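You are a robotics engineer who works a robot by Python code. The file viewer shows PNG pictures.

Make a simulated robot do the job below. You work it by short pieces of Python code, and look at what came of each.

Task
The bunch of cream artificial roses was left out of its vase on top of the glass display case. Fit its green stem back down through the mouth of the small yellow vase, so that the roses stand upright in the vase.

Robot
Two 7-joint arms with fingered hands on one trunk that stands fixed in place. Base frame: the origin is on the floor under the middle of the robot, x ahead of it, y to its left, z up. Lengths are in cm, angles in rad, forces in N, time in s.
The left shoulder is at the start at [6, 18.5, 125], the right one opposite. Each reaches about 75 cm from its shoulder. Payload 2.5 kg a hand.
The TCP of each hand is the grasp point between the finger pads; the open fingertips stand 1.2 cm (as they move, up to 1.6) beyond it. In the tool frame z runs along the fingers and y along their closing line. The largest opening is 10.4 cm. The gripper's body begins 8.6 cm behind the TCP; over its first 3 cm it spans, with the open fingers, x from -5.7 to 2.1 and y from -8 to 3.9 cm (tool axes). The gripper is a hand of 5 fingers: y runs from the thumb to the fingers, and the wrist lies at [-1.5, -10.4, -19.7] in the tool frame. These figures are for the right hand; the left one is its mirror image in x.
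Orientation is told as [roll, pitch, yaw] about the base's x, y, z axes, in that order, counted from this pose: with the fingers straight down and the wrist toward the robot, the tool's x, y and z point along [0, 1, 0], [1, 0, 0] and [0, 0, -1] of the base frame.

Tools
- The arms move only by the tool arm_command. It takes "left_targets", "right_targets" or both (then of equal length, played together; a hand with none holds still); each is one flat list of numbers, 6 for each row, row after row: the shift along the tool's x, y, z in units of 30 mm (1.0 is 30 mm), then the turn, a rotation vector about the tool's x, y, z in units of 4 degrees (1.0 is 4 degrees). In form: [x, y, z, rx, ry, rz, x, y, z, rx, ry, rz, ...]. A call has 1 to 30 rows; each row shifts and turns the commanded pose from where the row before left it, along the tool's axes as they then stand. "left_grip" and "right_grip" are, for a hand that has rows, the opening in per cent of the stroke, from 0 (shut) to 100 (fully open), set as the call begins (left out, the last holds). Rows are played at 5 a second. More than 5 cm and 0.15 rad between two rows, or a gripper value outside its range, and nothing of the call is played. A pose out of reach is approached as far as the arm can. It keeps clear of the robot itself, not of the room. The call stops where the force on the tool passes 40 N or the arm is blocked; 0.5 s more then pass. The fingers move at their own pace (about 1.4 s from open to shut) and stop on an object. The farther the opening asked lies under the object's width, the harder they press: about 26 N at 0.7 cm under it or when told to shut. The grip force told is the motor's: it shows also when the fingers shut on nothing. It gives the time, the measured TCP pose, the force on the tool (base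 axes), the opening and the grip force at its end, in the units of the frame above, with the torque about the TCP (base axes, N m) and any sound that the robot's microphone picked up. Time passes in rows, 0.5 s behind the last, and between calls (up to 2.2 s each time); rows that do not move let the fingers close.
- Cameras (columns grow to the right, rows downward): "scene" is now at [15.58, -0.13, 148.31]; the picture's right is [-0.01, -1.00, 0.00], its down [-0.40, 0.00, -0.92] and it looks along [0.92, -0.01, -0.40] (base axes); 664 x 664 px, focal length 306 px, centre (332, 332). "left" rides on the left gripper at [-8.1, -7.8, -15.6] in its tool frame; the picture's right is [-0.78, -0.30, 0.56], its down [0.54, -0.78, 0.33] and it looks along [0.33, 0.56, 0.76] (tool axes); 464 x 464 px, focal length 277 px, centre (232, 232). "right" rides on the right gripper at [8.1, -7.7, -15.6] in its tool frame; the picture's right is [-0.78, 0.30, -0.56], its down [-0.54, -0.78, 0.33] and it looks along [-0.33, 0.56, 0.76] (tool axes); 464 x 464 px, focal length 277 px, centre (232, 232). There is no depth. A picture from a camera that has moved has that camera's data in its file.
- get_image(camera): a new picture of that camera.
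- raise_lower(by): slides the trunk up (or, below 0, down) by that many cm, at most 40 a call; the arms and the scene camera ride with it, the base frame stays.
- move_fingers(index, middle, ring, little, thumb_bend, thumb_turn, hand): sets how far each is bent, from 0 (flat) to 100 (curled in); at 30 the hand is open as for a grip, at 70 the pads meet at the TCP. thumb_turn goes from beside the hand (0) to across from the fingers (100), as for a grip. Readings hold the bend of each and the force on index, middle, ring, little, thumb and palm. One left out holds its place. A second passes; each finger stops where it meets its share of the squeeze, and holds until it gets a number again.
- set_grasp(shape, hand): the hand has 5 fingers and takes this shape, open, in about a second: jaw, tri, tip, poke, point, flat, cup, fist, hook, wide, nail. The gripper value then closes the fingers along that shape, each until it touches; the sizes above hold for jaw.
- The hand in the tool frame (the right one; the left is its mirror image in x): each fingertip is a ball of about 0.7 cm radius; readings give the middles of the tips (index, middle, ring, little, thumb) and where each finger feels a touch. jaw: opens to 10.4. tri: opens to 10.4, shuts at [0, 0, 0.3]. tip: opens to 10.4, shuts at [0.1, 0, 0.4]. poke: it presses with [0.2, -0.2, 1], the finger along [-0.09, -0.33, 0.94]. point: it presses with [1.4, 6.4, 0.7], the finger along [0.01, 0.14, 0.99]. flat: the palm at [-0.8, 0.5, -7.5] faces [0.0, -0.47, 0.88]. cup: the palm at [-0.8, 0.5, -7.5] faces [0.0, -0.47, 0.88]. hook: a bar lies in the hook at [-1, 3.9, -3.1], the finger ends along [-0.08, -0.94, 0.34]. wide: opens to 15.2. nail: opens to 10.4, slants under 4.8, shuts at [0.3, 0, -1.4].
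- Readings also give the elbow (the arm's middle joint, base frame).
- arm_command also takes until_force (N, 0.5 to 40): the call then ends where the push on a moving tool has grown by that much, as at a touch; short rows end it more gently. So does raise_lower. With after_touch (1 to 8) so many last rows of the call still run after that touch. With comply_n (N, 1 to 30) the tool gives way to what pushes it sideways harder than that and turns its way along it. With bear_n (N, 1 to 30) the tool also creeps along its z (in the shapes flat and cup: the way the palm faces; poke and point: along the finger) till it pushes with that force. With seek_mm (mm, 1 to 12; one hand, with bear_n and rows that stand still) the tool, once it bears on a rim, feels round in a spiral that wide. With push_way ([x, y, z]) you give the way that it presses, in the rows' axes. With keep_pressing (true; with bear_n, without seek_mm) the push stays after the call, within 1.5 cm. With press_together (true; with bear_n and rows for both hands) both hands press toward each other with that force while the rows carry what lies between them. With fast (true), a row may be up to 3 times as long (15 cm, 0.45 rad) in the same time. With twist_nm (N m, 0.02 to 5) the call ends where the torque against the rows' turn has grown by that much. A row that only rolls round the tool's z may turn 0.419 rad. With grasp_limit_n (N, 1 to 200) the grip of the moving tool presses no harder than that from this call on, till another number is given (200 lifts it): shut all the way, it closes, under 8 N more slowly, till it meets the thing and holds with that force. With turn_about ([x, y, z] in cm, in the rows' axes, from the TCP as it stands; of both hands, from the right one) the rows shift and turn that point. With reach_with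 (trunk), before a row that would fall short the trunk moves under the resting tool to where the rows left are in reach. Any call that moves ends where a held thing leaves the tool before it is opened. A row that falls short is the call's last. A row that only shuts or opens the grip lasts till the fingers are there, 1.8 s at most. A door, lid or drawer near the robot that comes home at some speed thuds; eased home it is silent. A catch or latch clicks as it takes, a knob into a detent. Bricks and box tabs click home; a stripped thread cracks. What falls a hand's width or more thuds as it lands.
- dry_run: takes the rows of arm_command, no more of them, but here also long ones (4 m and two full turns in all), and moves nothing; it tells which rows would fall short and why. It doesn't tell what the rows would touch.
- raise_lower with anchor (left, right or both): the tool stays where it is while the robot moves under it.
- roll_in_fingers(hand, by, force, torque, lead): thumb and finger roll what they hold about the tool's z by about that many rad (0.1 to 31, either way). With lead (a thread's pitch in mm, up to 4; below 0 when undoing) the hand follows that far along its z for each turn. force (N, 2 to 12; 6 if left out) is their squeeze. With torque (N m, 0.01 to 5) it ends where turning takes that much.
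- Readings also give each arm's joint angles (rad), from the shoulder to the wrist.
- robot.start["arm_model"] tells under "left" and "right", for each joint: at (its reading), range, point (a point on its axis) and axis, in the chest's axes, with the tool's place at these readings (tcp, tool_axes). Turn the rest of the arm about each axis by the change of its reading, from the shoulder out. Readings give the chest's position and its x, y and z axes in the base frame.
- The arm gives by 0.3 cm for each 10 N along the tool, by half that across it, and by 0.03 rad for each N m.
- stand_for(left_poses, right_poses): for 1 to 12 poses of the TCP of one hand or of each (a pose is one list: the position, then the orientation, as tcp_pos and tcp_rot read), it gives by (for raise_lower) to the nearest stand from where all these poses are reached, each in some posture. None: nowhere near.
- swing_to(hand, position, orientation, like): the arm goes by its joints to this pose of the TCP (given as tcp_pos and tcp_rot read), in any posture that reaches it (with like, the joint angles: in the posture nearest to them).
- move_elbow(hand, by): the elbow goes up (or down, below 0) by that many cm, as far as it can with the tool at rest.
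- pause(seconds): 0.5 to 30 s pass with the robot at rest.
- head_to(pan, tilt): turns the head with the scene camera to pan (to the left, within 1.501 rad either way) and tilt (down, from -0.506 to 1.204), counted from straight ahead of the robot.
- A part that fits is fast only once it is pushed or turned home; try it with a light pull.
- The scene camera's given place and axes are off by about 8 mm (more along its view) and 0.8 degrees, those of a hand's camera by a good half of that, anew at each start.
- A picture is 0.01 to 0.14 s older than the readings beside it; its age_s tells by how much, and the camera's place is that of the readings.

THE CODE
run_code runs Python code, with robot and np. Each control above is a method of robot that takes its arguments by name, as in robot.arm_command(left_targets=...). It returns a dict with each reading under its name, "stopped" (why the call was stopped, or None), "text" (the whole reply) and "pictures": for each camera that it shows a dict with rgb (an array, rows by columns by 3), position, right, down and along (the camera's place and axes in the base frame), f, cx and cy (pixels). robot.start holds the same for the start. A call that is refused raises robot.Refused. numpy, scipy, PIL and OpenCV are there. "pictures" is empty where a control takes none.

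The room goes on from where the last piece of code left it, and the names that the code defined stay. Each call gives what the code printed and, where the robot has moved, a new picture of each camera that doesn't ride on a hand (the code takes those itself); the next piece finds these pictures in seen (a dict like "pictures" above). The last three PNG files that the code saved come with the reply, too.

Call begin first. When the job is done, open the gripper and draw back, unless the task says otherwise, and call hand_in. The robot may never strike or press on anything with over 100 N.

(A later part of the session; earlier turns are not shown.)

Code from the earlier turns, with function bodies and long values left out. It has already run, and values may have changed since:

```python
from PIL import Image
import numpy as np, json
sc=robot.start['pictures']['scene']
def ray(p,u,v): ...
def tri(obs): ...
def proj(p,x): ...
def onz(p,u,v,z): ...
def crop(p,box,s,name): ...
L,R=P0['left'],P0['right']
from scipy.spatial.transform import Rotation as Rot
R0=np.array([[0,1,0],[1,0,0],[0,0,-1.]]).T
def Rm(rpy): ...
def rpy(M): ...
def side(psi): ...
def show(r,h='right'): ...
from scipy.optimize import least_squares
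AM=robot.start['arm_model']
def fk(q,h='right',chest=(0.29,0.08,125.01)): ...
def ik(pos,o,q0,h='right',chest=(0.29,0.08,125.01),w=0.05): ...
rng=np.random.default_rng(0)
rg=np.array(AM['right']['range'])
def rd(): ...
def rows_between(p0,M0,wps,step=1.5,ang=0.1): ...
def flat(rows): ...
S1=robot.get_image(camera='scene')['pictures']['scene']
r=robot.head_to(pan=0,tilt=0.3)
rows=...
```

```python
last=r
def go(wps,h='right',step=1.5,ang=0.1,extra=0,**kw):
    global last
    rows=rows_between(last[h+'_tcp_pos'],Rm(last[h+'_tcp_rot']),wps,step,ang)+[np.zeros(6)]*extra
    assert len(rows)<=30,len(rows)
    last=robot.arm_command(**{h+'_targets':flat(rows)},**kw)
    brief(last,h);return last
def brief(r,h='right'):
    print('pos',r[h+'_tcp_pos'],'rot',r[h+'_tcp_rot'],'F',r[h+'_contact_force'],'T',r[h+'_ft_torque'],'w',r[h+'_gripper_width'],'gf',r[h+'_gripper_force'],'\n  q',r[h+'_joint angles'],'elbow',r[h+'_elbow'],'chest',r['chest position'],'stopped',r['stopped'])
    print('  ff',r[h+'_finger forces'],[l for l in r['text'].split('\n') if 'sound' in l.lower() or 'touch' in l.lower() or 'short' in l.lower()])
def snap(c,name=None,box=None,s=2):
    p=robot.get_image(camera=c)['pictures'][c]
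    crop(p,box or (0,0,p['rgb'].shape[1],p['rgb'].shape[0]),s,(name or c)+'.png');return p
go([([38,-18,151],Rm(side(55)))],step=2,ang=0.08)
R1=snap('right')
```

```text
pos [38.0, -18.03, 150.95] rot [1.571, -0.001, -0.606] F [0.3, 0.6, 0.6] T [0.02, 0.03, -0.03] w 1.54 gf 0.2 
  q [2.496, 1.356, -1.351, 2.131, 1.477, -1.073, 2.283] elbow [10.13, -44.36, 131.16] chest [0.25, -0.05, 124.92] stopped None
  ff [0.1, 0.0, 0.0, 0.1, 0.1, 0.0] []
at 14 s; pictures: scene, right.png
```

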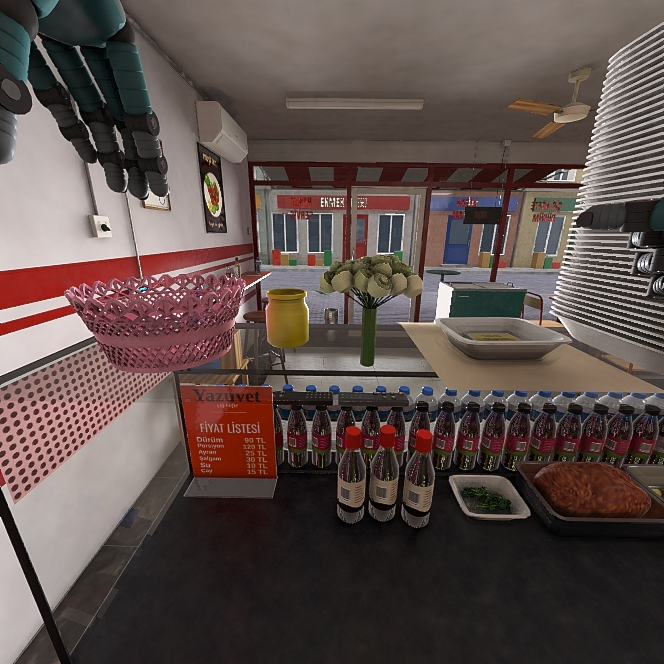

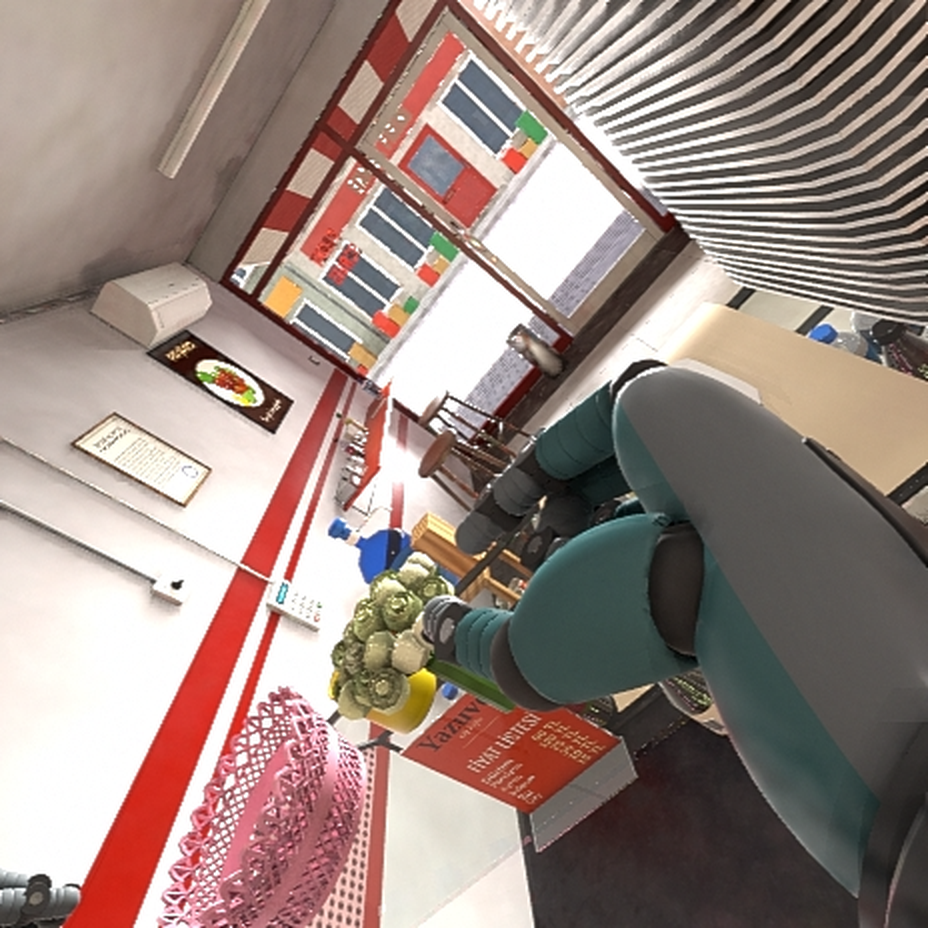

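```python
last=robot.set_grasp(shape='tri',hand='right')
go([([42.5,-15.2,142],Rm(side(50)))],step=1.5,right_grip=70)
R2=snap('right');L2=snap('left');S2=snap('scene',box=(230,200,664,420),s=3)
```

```text
pos [42.79, -15.12, 141.87] rot [1.576, 0.0, -0.695] F [-0.3, 0.6, 0.3] T [0.02, -0.01, 0.01] w 7.22 gf 0.0 
  q [2.281, 1.361, -1.501, 2.405, 0.946, -1.004, 2.705] elbow [11.82, -44.58, 130.06] chest [0.31, -0.01, 124.99] stopped None
  ff [0.0, 0.1, 0.0, 0.0, 0.0, 0.0] []
at 18 s; pictures: scene, right.png, left.png, scene.png
```

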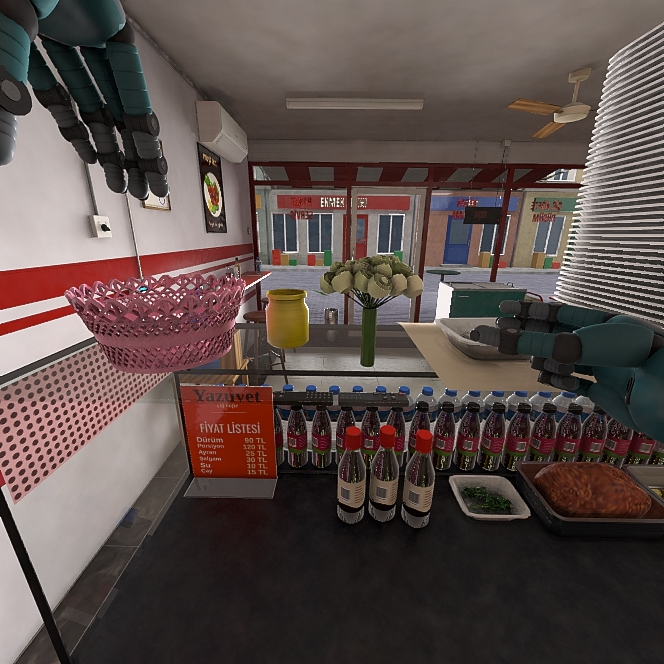

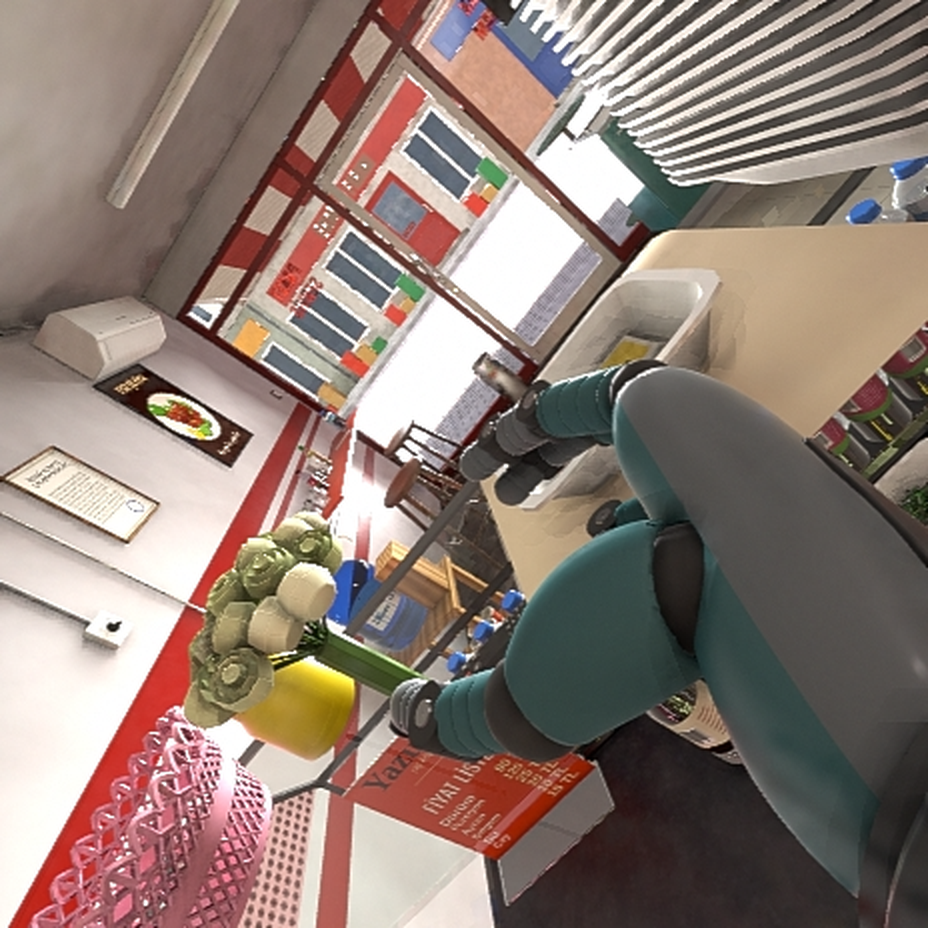

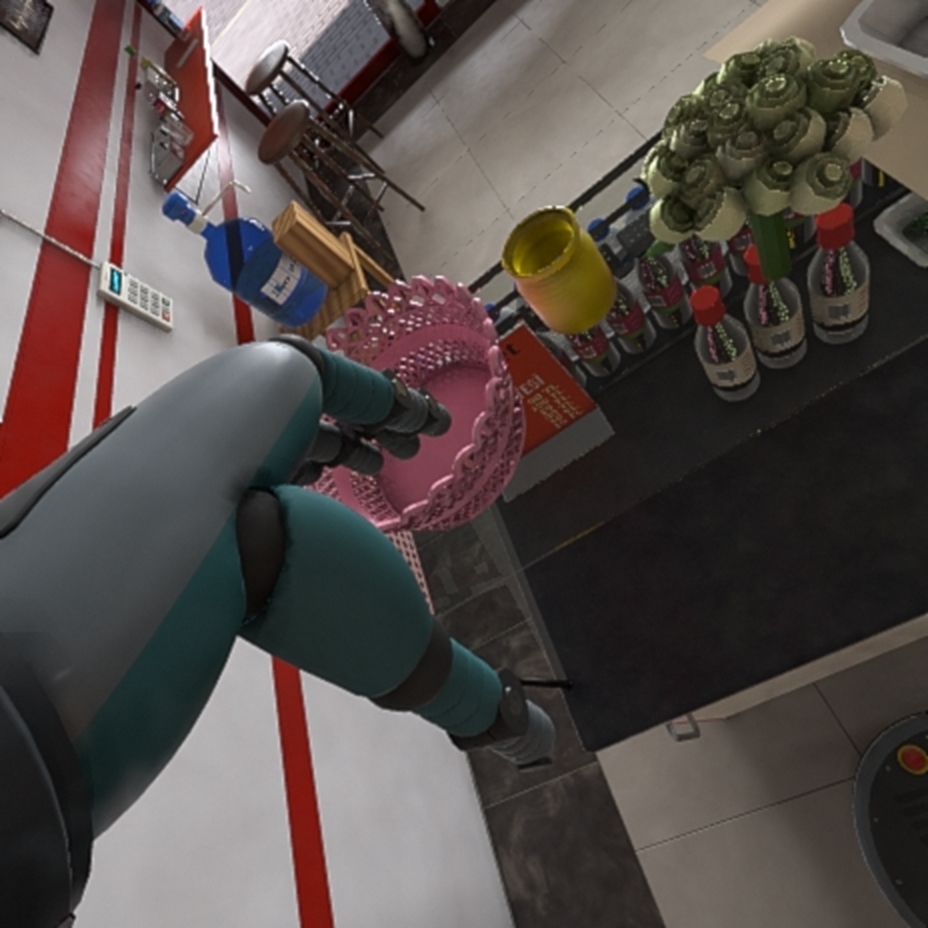

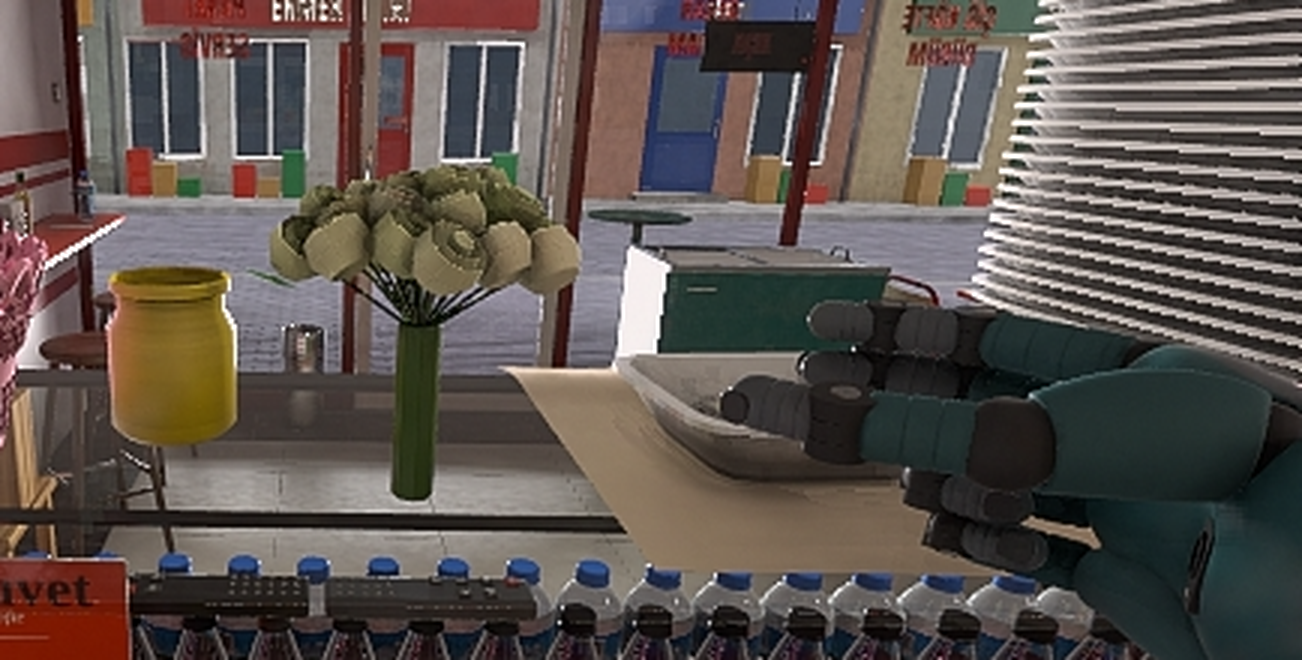

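```python
from PIL import ImageDraw
def tips(r=None,h='right'):
    r=r or last;return np.array(r[h+'_tcp_pos'])+np.array(r[h+'_fingertips'])@Rm(r[h+'_tcp_rot']).T
def circ(c,rad,n=40): 
    t=np.linspace(0,2*np.pi,n);return np.array(c)+rad*np.c_[np.cos(t),np.sin(t),0*t]
def over(p,box,s,name,pts=(),lines=()):
    im=Image.fromarray(p['rgb']).crop(box);im=im.resize((im.width*s,im.height*s),Image.LANCZOS);d=ImageDraw.Draw(im)
    f=lambda x:tuple((proj(p,x)-box[:2])*s)
    for x in pts:
        u,v=f(x);d.ellipse((u-3,v-3,u+3,v+3),fill=(255,0,0))
    for l in lines: d.line([f(x) for x in l],fill=(0,255,255),width=1)
    im.save(name+'.png')
top,e=tri([(S2,369.7,308.3),(R2,159,319.5)]);print(top,e)
bot=np.array([51.6,-4.3,133.7])
ln=[circ(bot,0.9),circ([51.6,-4.3,141.3],0.9),circ([58.8,6.7,141.8],2.9),circ([58.8,6.7,133.7],3.0)]
over(S2,(250,240,560,400),4,'scene',tips(),ln)
over(R2,(80,200,300,400),5,'right',tips(),ln)
over(L2,(230,0,464,200),5,'left',tips(),ln)
```

```text
[ 50.08  -4.51 141.7 ] [0.17, 0.17]
at 18 s; pictures: scene.png, right.png, left.png
```

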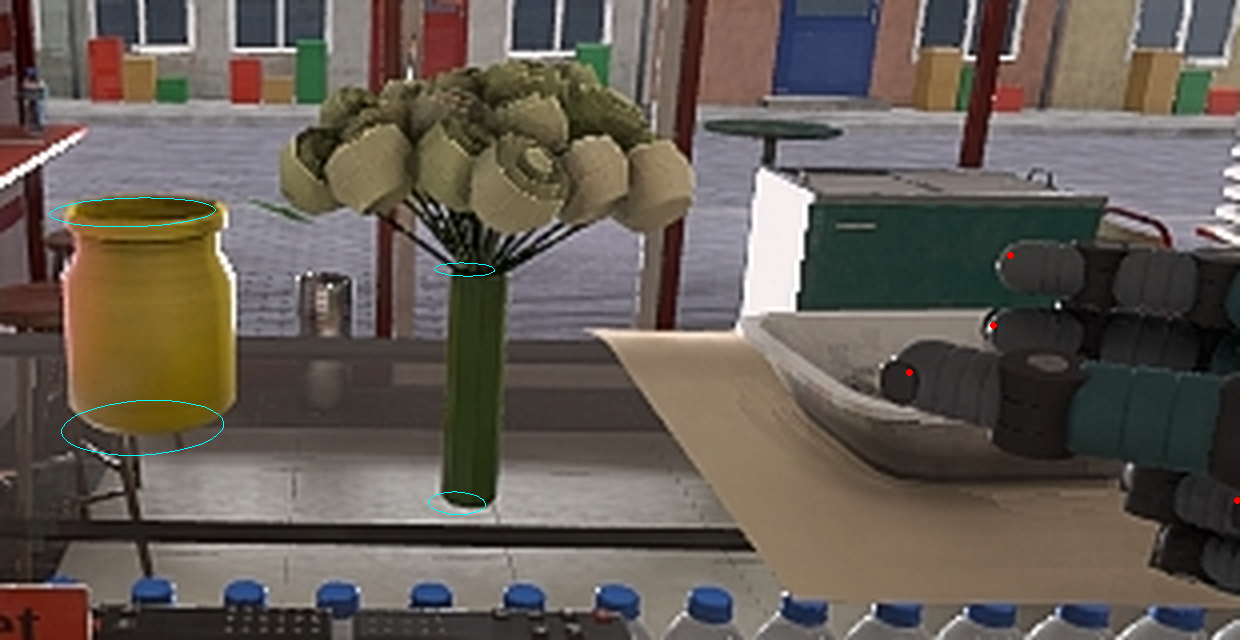

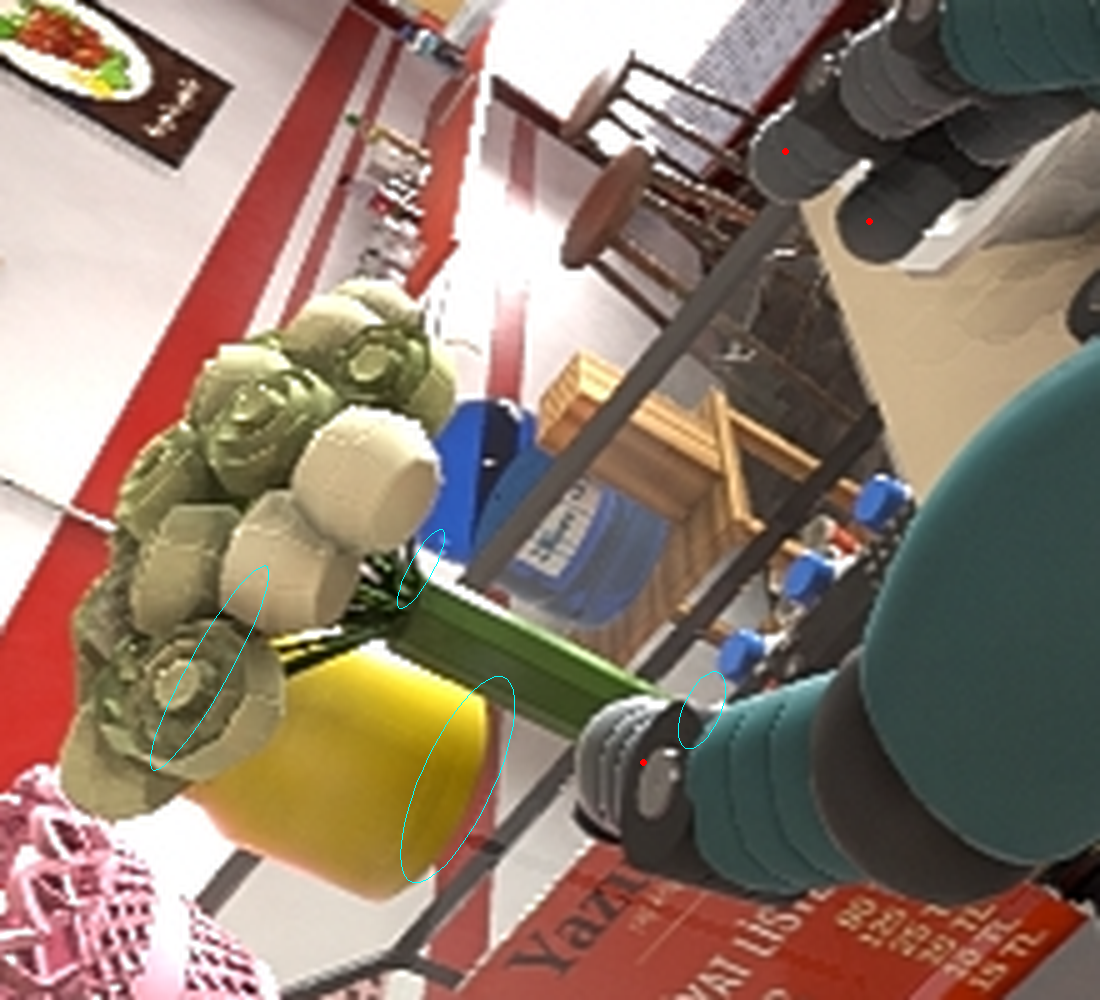

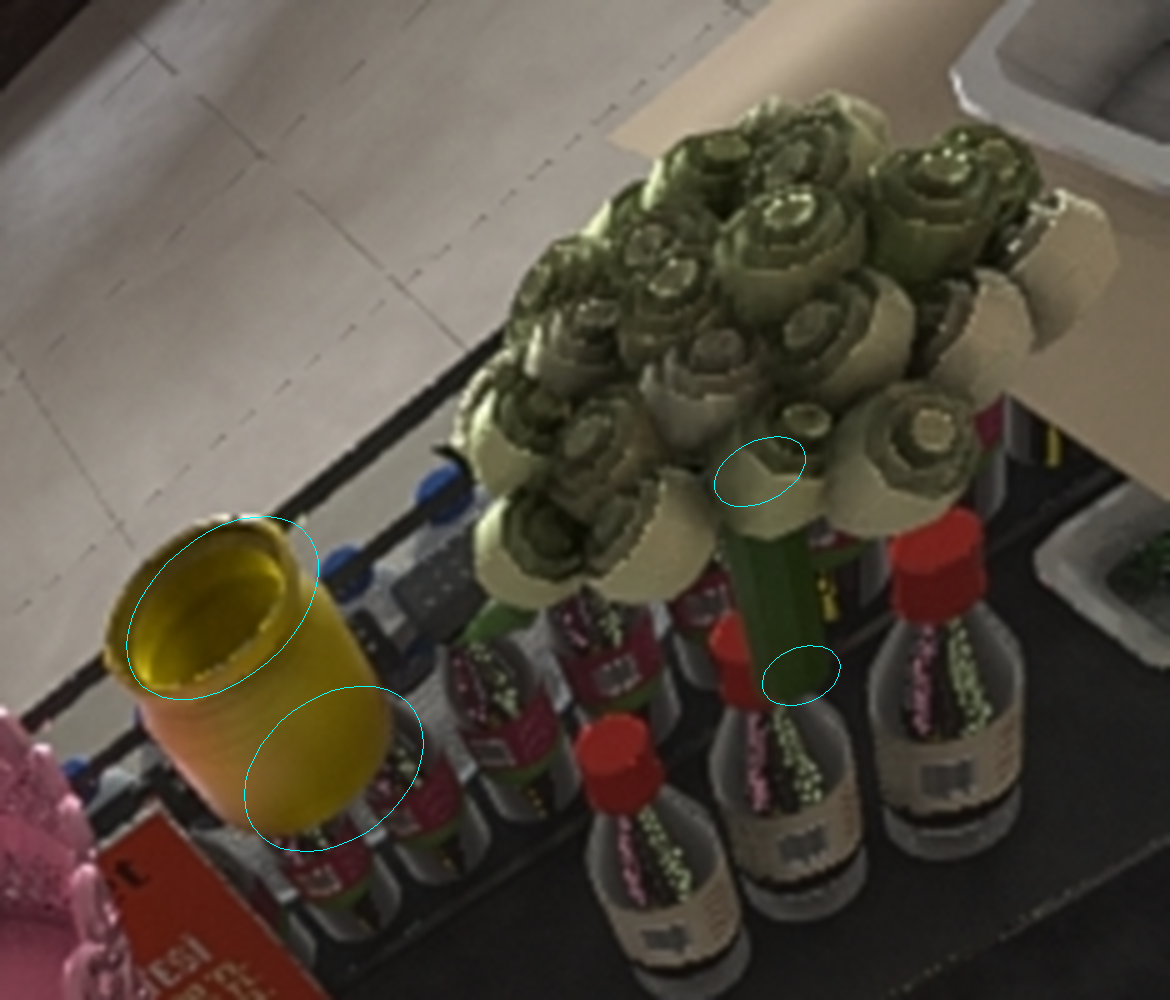

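```python
last=robot.set_grasp(shape='tip',hand='right')
last=robot.move_fingers(hand='right',middle=25,ring=25,little=25);print(last['right_fingertips'],last['right_bend'])
last=robot.move_fingers(hand='right',index=63,thumb_bend=63);print(last['right_fingertips'],last['right_bend'],last['right_gripper_width'])
print(last['text'])
R3=snap('right');S3=snap('scene')
over(S3,(330,240,640,420),4,'scene',tips())
over(R3,(80,150,380,420),4,'right',tips())
```

```text
[[0.12, 5.72, 0.3], [-1.07, 1.36, -1.89], [-2.65, 0.56, -2.7], [-3.94, 0.22, -3.75], [-0.01, -5.88, 0.2]] [31.0, 75.0, 78.0, 80.0, 30.0, 97.0]
[[0.61, 2.09, 0.6], [-0.99, 4.78, -0.18], [-2.72, 3.57, -0.89], [-3.97, 2.31, -2.18], [0.57, -1.79, 0.26]] [58.0, 41.0, 51.0, 64.0, 63.0, 98.0] 2.32
clock: 21.5
left_tcp_pos: [35.22, 14.6, 153.36]
left_tcp_rot: [-0.001, 0.0, 0.002]
left_contact_force: [0.5, 0.1, -0.3]
left_mean force: [0.1, 0.48, -0.1]
left_ft_torque: [0.01, -0.02, -0.03]
left_gripper_width: 10.34
left_gripper_force: 0.1
left_shape: jaw
left_bend: [30.0, 30.0, 30.0, 30.0, 30.0, 97.0]
left_finger forces: [0.0, 0.0, 0.1, 0.0, 0.0, 0.0]
left_fingertips: [[-0.54, 5.83, 0.27], [1.1, 5.92, 0.42], [2.77, 5.96, -0.01], [4.38, 5.68, -1.92], [-0.04, -5.92, 0.22]]
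left_joint angles: [2.857, 0.211, -1.881, 0.552, 2.044, -2.016, 0.349]
left_elbow: [13.85, 22.38, 150.15]
right_tcp_pos: [42.77, -15.1, 141.87]
right_tcp_rot: [1.576, 0.0, -0.695]
right_contact_force: [0.3, 0.0, 0.2]
right_mean force: [-0.07, 0.35, 0.11]
right_ft_torque: [0.0, -0.01, 0.0]
right_gripper_width: 2.32
right_gripper_force: 0.1
right_shape: fingers
right_bend: [58.0, 41.0, 51.0, 64.0, 63.0, 98.0]
right_finger forces: [0.0, 0.0, 0.0, 0.0, 0.0, 0.0]
right_fingertips: [[0.61, 2.09, 0.6], [-0.99, 4.78, -0.18], [-2.72, 3.57, -0.89], [-3.97, 2.31, -2.18], [0.57, -1.79, 0.26]]
right_joint angles: [2.281, 1.361, -1.501, 2.405, 0.946, -1.004, 2.705]
right_elbow: [11.82, -44.58, 130.06]
trunk travel left (down, up): [-80.5, 4.5]
chest position: [0.3, -0.01, 124.99]
chest axes: [[1.0, 0.0, -0.0023], [0.0, 1.0, 0.0009], [0.0023, -0.0009, 1.0]]
head pan, tilt: [-0.002, 0.298]
at 22 s; pictures: scene, scene.png, right.png
```

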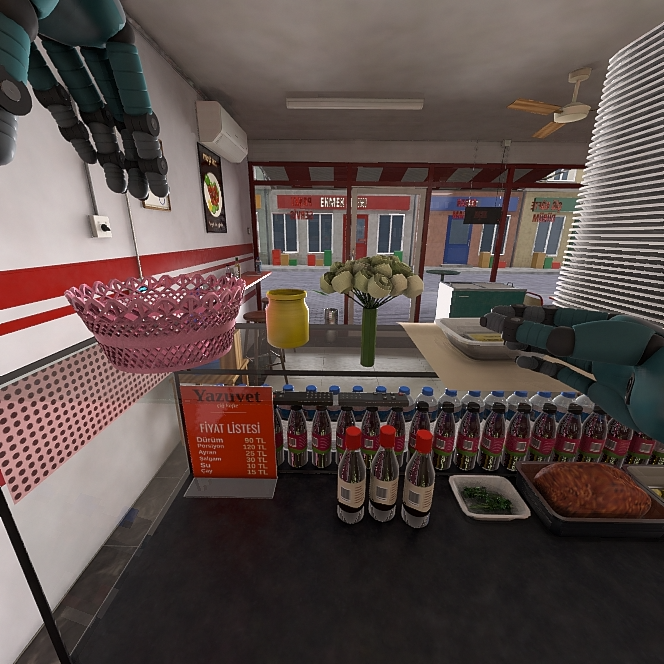

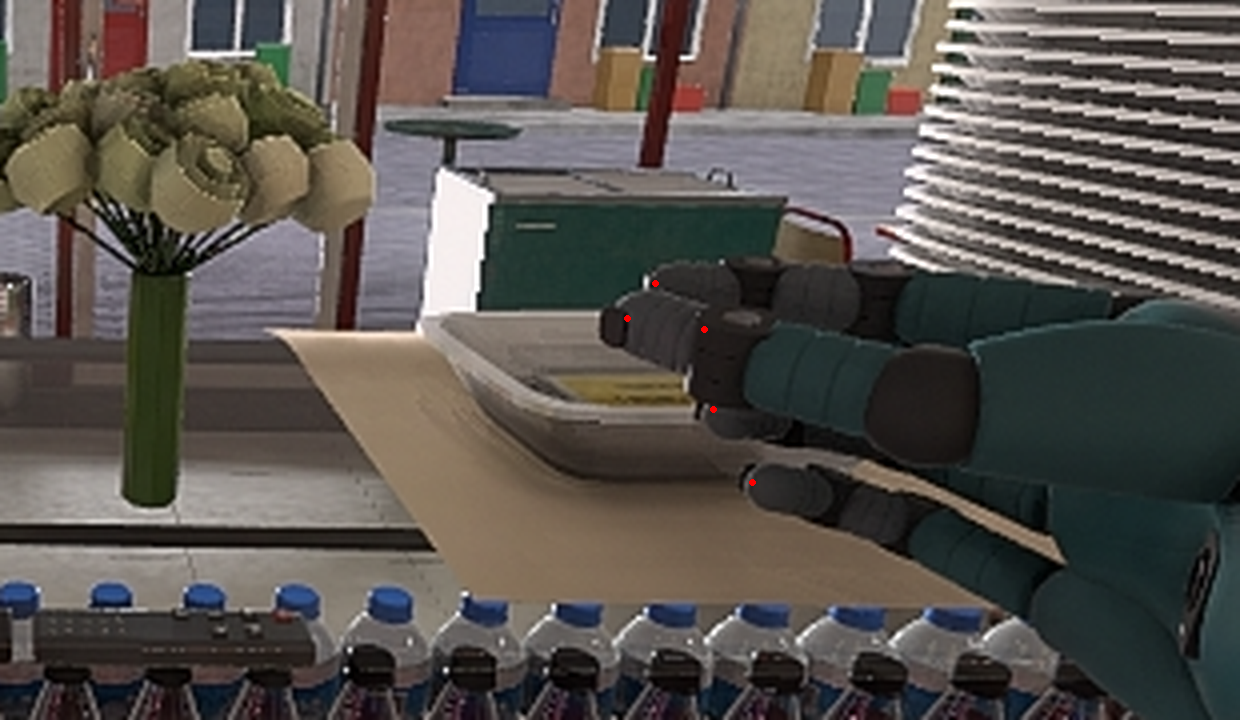

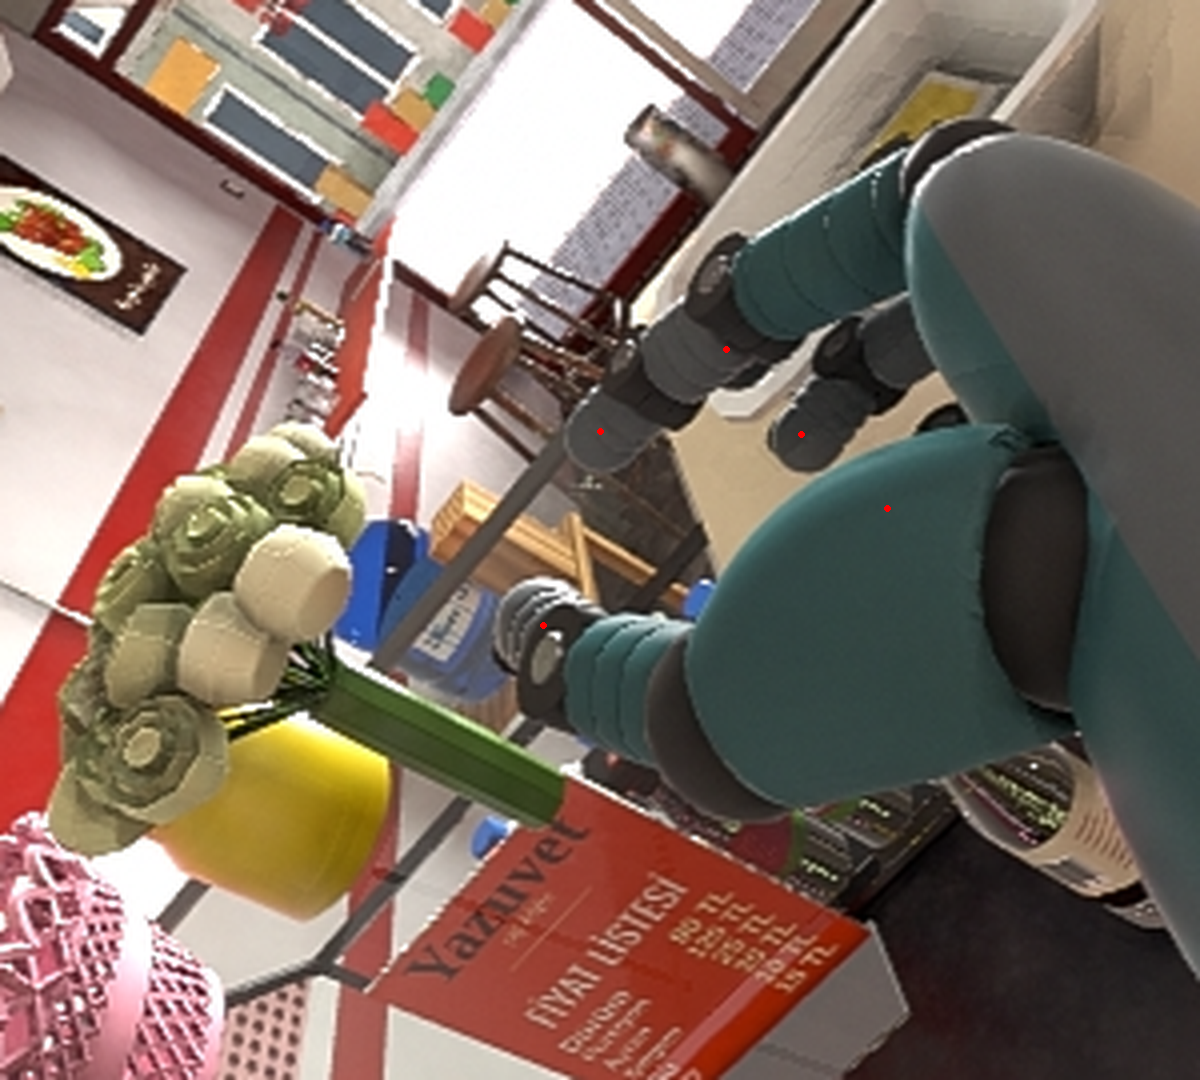

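```python
last=robot.pause(seconds=1.5);print(last['right_fingertips'],last['right_bend'],last['right_gripper_width'])
R4=snap('right');S4=snap('scene');L4=snap('left');T4=tips()
import cv2
views=[('scene',sc),('scene',S1),('scene',S4),('left',L),('right',R),('right',R1),('right',R4)]
sift=cv2.SIFT_create(4000,contrastThreshold=0.02)
def feats(p):
    g=cv2.cvtColor(p['rgb'],cv2.COLOR_RGB2GRAY);g=cv2.resize(g,None,fx=2,fy=2,interpolation=cv2.INTER_CUBIC)
    k,d=sift.detectAndCompute(g,None);return (np.array([a.pt for a in k])+0.5)/2,d
def match(views):
    F=[feats(p) for c,p in views];Mt=[]
    for i in range(len(views)):
        for j in range(i+1,len(views)):
            ms=cv2.BFMatcher().knnMatch(F[i][1],F[j][1],k=2);n=0
            pi,pj=views[i][1],views[j][1]
            b=np.array(pj['position'])-pi['position']
            if np.linalg.norm(b)<5: continue
            for a,c in ms:
                if a.distance<0.75*c.distance:
                    ui,uj=F[i][0][a.queryIdx],F[j][0][a.trainIdx]
                    di,dj=ray(pi,*ui)[1],ray(pj,*uj)[1]
                    nn=np.cross(b,di);nn/=np.linalg.norm(nn)
                    if abs(nn@dj)<0.04 and np.cross(di,dj)@nn>-0.02:
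                        Mt.append((i,j,ui,uj));n+=1
            print(i,j,n,end='; ')
    return Mt
Mt=match(views)
over(S4,(330,240,640,420),4,'scene',T4)
over(R4,(80,150,380,420),4,'right',T4)
```

```text
[[0.66, 1.62, 0.34], [-1.12, 6.68, 0.32], [-2.85, 5.74, -0.12], [-4.14, 4.09, -1.6], [0.57, -1.79, 0.26]] [63.0, 25.0, 31.0, 47.0, 51.0, 98.0] 1.93
0 1 76; 0 3 3; 0 4 10; 0 5 24; 0 6 58; 1 2 95; 1 3 1; 1 4 16; 1 5 2; 1 6 11; 2 3 0; 2 4 34; 2 5 38; 2 6 71; 3 4 46; 3 5 24; 3 6 8; 4 5 12; 4 6 13; 5 6 210;
at 23 s; pictures: scene, left.png, scene.png, right.png
```

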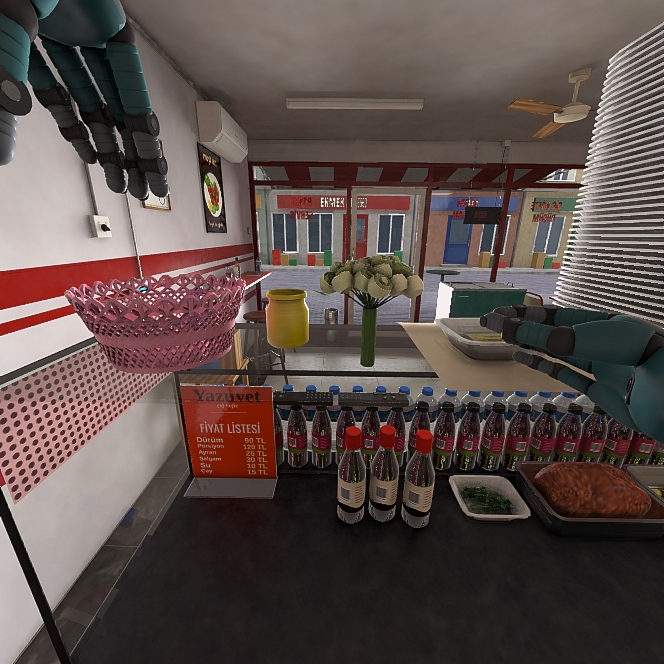

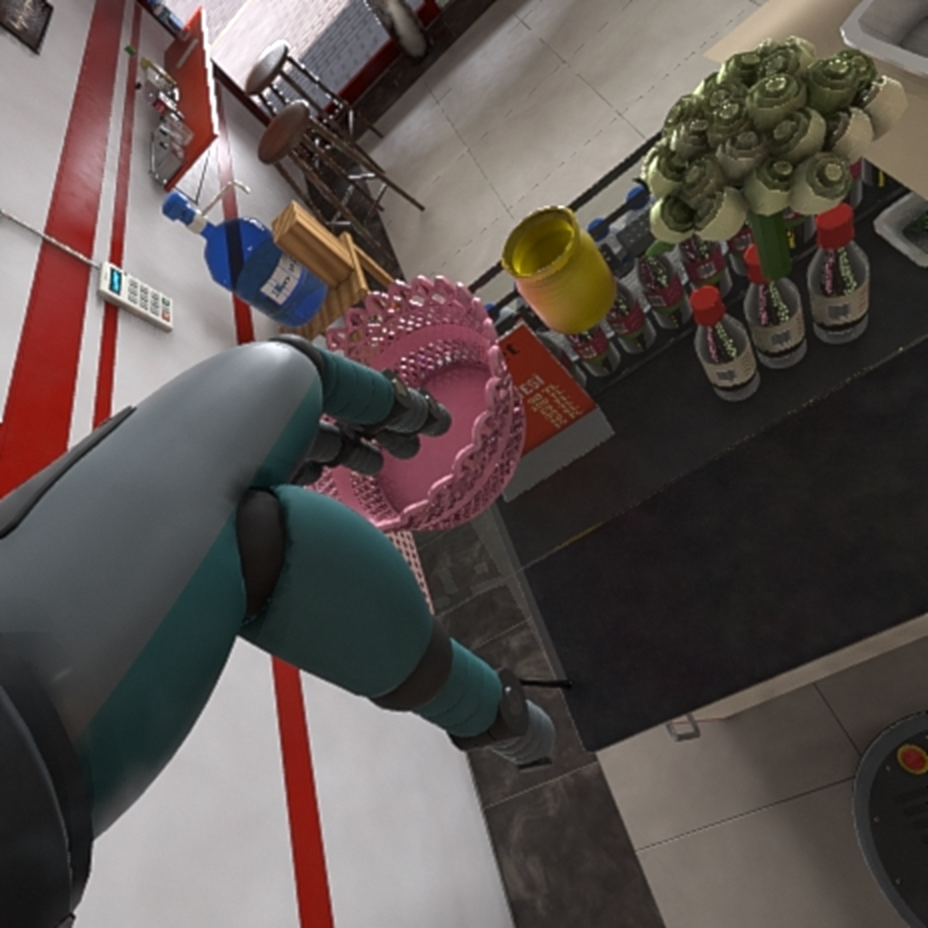

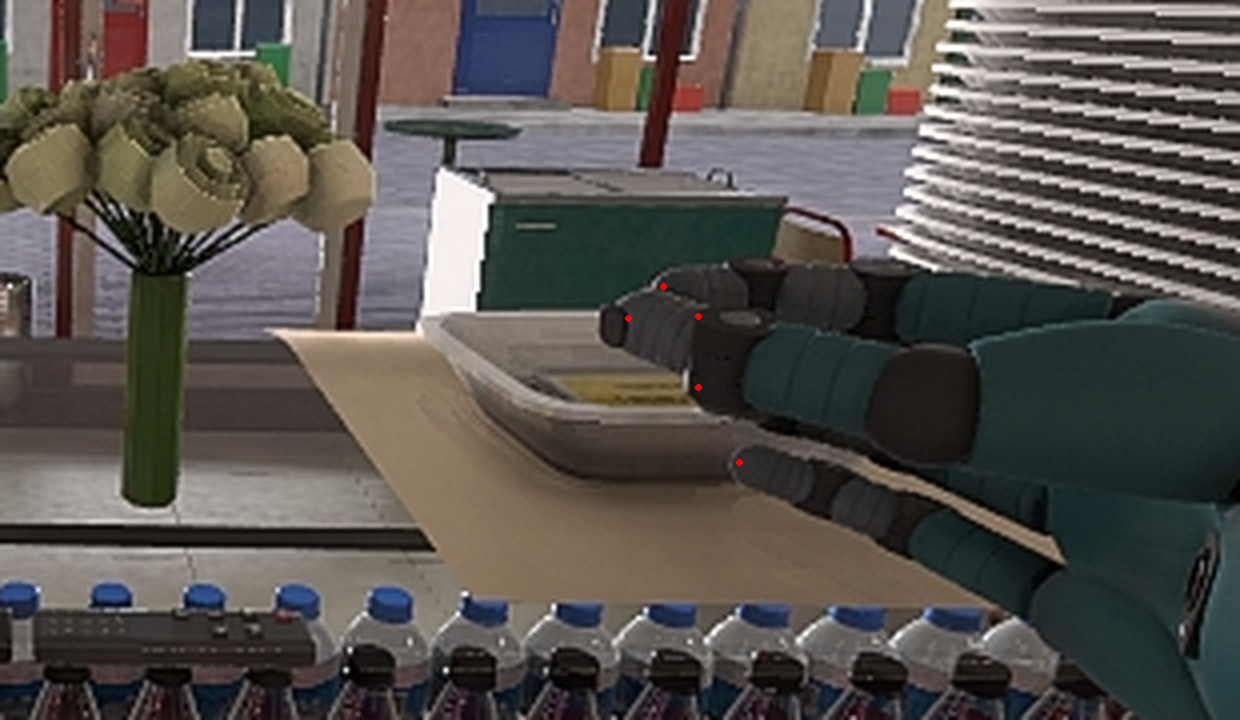

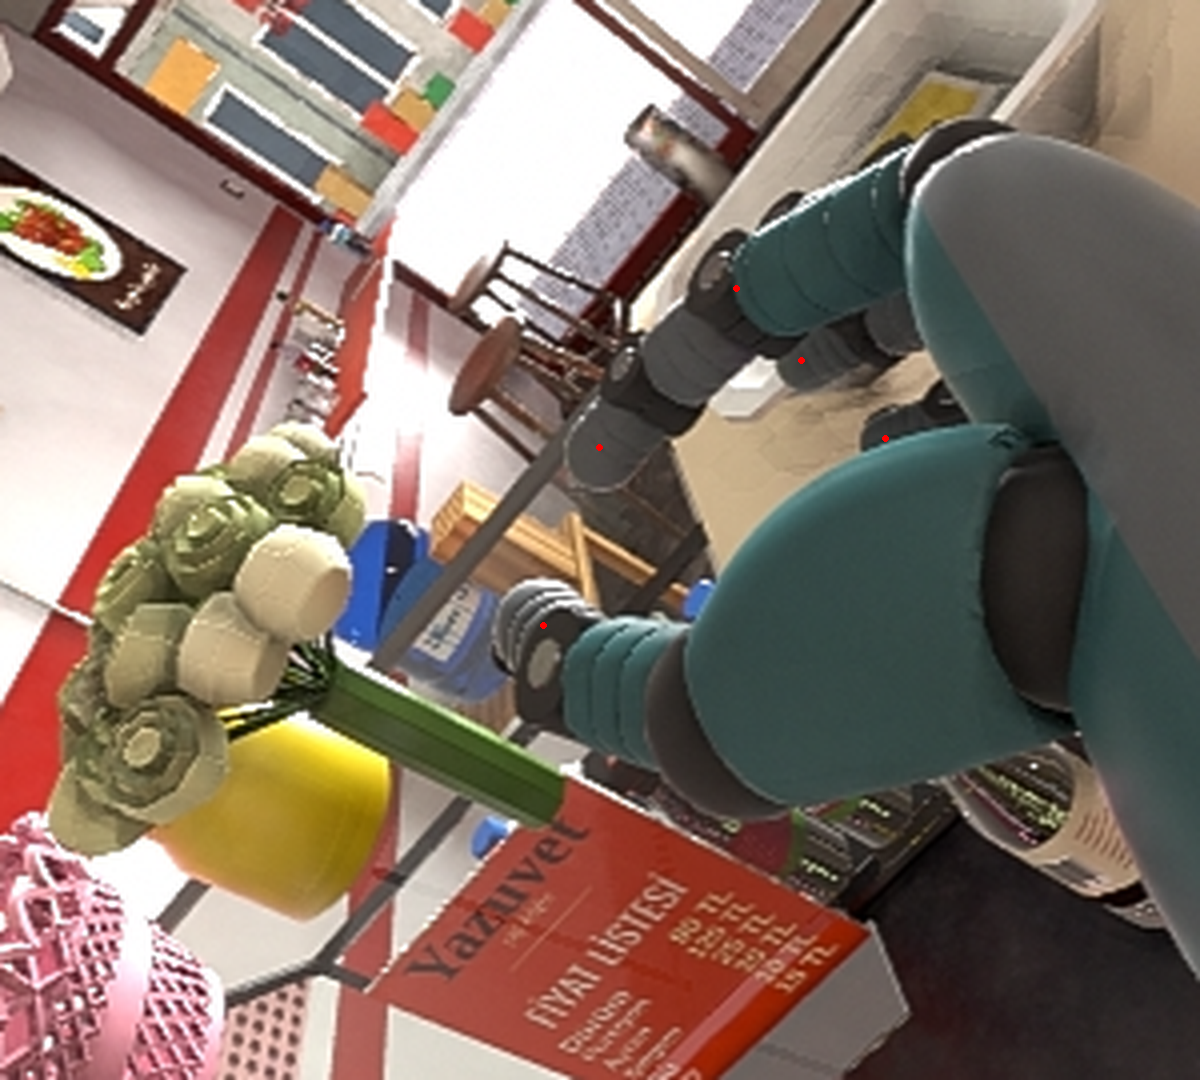

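```python
def corr(p,x):
    C=np.c_[p['right'],p['down'],p['along']];U,_,Vt=np.linalg.svd(C);C=U@Vt
    C2=C@Rot.from_rotvec(x[:3]).as_matrix();q=dict(p)
    q.update(position=np.array(p['position'])+C@x[3:6],right=C2[:,0],down=C2[:,1],along=C2[:,2]);return q
ci={'scene':0,'left':1,'right':2}
def bp(p,u,v,near):
    o,d=ray(p,u,v);return o+d*np.linalg.norm(near-o)
TL=tips(last,'left')
tcp=np.array(last['right_tcp_pos']);Mr=Rm(last['right_tcp_rot'])
i2=tcp+Mr@[0.78,4.3,0.45];m2=tcp+Mr@[-0.9,4.3,0.5]
known=[('scene',S2,bp(S2,250+1010/4,240+255/4,i2),(506.2,307)),('scene',S2,bp(S2,250+993/4,240+325/4,m2),(502.5,323.7)),('scene',S4,T4[3],(517.5,357)),
 ('right',R2,bp(R2,80+785/5,200+152/5,i2),(239,232)),('right',R2,bp(R2,80+869/5,200+222/5,m2),(255.6,244.4)),('right',R4,T4[0],(230.7,263)),
 ('scene',S4,TL[3],(86,154)),('scene',S4,TL[2],(116,183)),('scene',S4,TL[1],(139,187)),('scene',S4,TL[0],(159,187))]
for k in known: print(proj(k[1],k[2]),k[3])
I=np.array([m[0] for m in Mt]);J=np.array([m[1] for m in Mt]);UI=np.array([m[2] for m in Mt]);UJ=np.array([m[3] for m in Mt])
def res(x):
    x=x.reshape(3,6);vs=[corr(p,x[ci[c]]) for c,p in views]
    O=np.array([v['position'] for v in vs]);C=np.array([np.c_[v['right'],v['down'],v['along']] for v in vs]);f=np.array([v['f'] for v in vs]);cx=np.array([v['cx'] for v in vs])
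    def D(K,U):
        d=np.c_[(U-cx[K,None])/f[K,None],np.ones(len(K))];d=np.einsum('nij,nj->ni',C[K],d);return d/np.linalg.norm(d,axis=1)[:,None]
    di,dj=D(I,UI),D(J,UJ);b=O[J]-O[I];n=np.cross(b,di);n2=np.cross(b,dj)
    e=np.sum(n*dj,1)/np.sqrt(np.sum(n*n,1)+np.sum(n2*n2,1))*290
    k=np.concatenate([proj(corr(p,x[ci[c]]),X)-uv for c,p,X,uv in known])
    sg=np.array([[.01]*3+[.5,.5,.8],[.006]*3+[.3,.3,.4],[.006]*3+[.3,.3,.4]])
    return np.r_[e/0.7,k/1.0,(x/sg).ravel()]
s=least_squares(res,np.zeros(18),loss='soft_l1');s=least_squares(res,s.x,loss='cauchy');CX=s.x.reshape(3,6)
print(np.degrees(CX[:,:3]),CX[:,3:]);print(np.median(abs(res(np.zeros(18))[:len(Mt)])),np.median(abs(s.fun[:len(Mt)])),s.fun[len(Mt):len(Mt)+20])
def cc(c,p): return corr(p,CX[ci[c]])
Sc,Rc,Lc=cc('scene',S4),cc('right',R4),cc('left',L4)
print('top',tri([(Sc,369.8,307.8),(Rc,80+322/4,150+688/4)]))
print('bot',tri([(Sc,367.3,363.8),(Rc,80+548/4,150+800/4),(Lc,230+790/5,672/5)]))
print('mouth',tri([(Sc,250+147/4,240+211/4),(cc('left',L),230+208/5,603/5),(cc('right',R),30+320/5,218/5)]))
```

```text
[502.5  303.74] (506.2, 307)
[498.25 321.25] (502.5, 323.7)
[514.79 355.68] (517.5, 357)
[237.01 230.4 ] (239, 232)
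[253.81 244.4 ] (255.6, 244.4)
[229.81 261.97] (230.7, 263)
[ 68.71 152.38] (86, 154)
[ 99.57 181.85] (116, 183)
[122.51 187.95] (139, 187)
[143.08 185.56] (159, 187)
[[-0.38  0.68 -0.72]
 [ 0.65 -0.06 -0.87]
 [ 1.55  0.34 -0.13]] [[-1.2  -0.31 -0.54]
 [ 1.19 -0.11  0.26]
 [-0.15  0.59  0.87]]
2.4384397883478357 0.7065436587233551 [ 0.52  0.62 -0.33  0.9   0.26  1.43 -1.41 -2.03 -0.6   0.41 -0.53 -0.62  0.41 -0.6   0.18 -0.08 -0.11  2.35  0.47  0.4 ]
top (array([ 51.44,  -4.01, 141.32]), [0.14, 0.14])
bot (array([ 51.28,  -4.44, 134.29]), [0.43, 0.26, 0.61])
mouth (array([ 58.47,   6.6 , 142.09]), [0.43, 0.55, 0.24])
at 23 s; pictures: none, as the robot has not moved
```

```python
ln=[circ([51.35,-4.2,134.1],0.85),circ([51.35,-4.2,141.4],0.85),circ([58.5,6.6,142.1],2.8),circ([58.5,6.6,134.1],2.8)]
over(Sc,(0,100,560,400),2,'scene',list(T4)+list(TL),ln)
over(Rc,(80,200,300,400),5,'right',T4,ln)
over(Lc,(130,0,464,260),4,'left',TL,ln)
```

```text
at 23 s; pictures: scene.png, right.png, left.png
```

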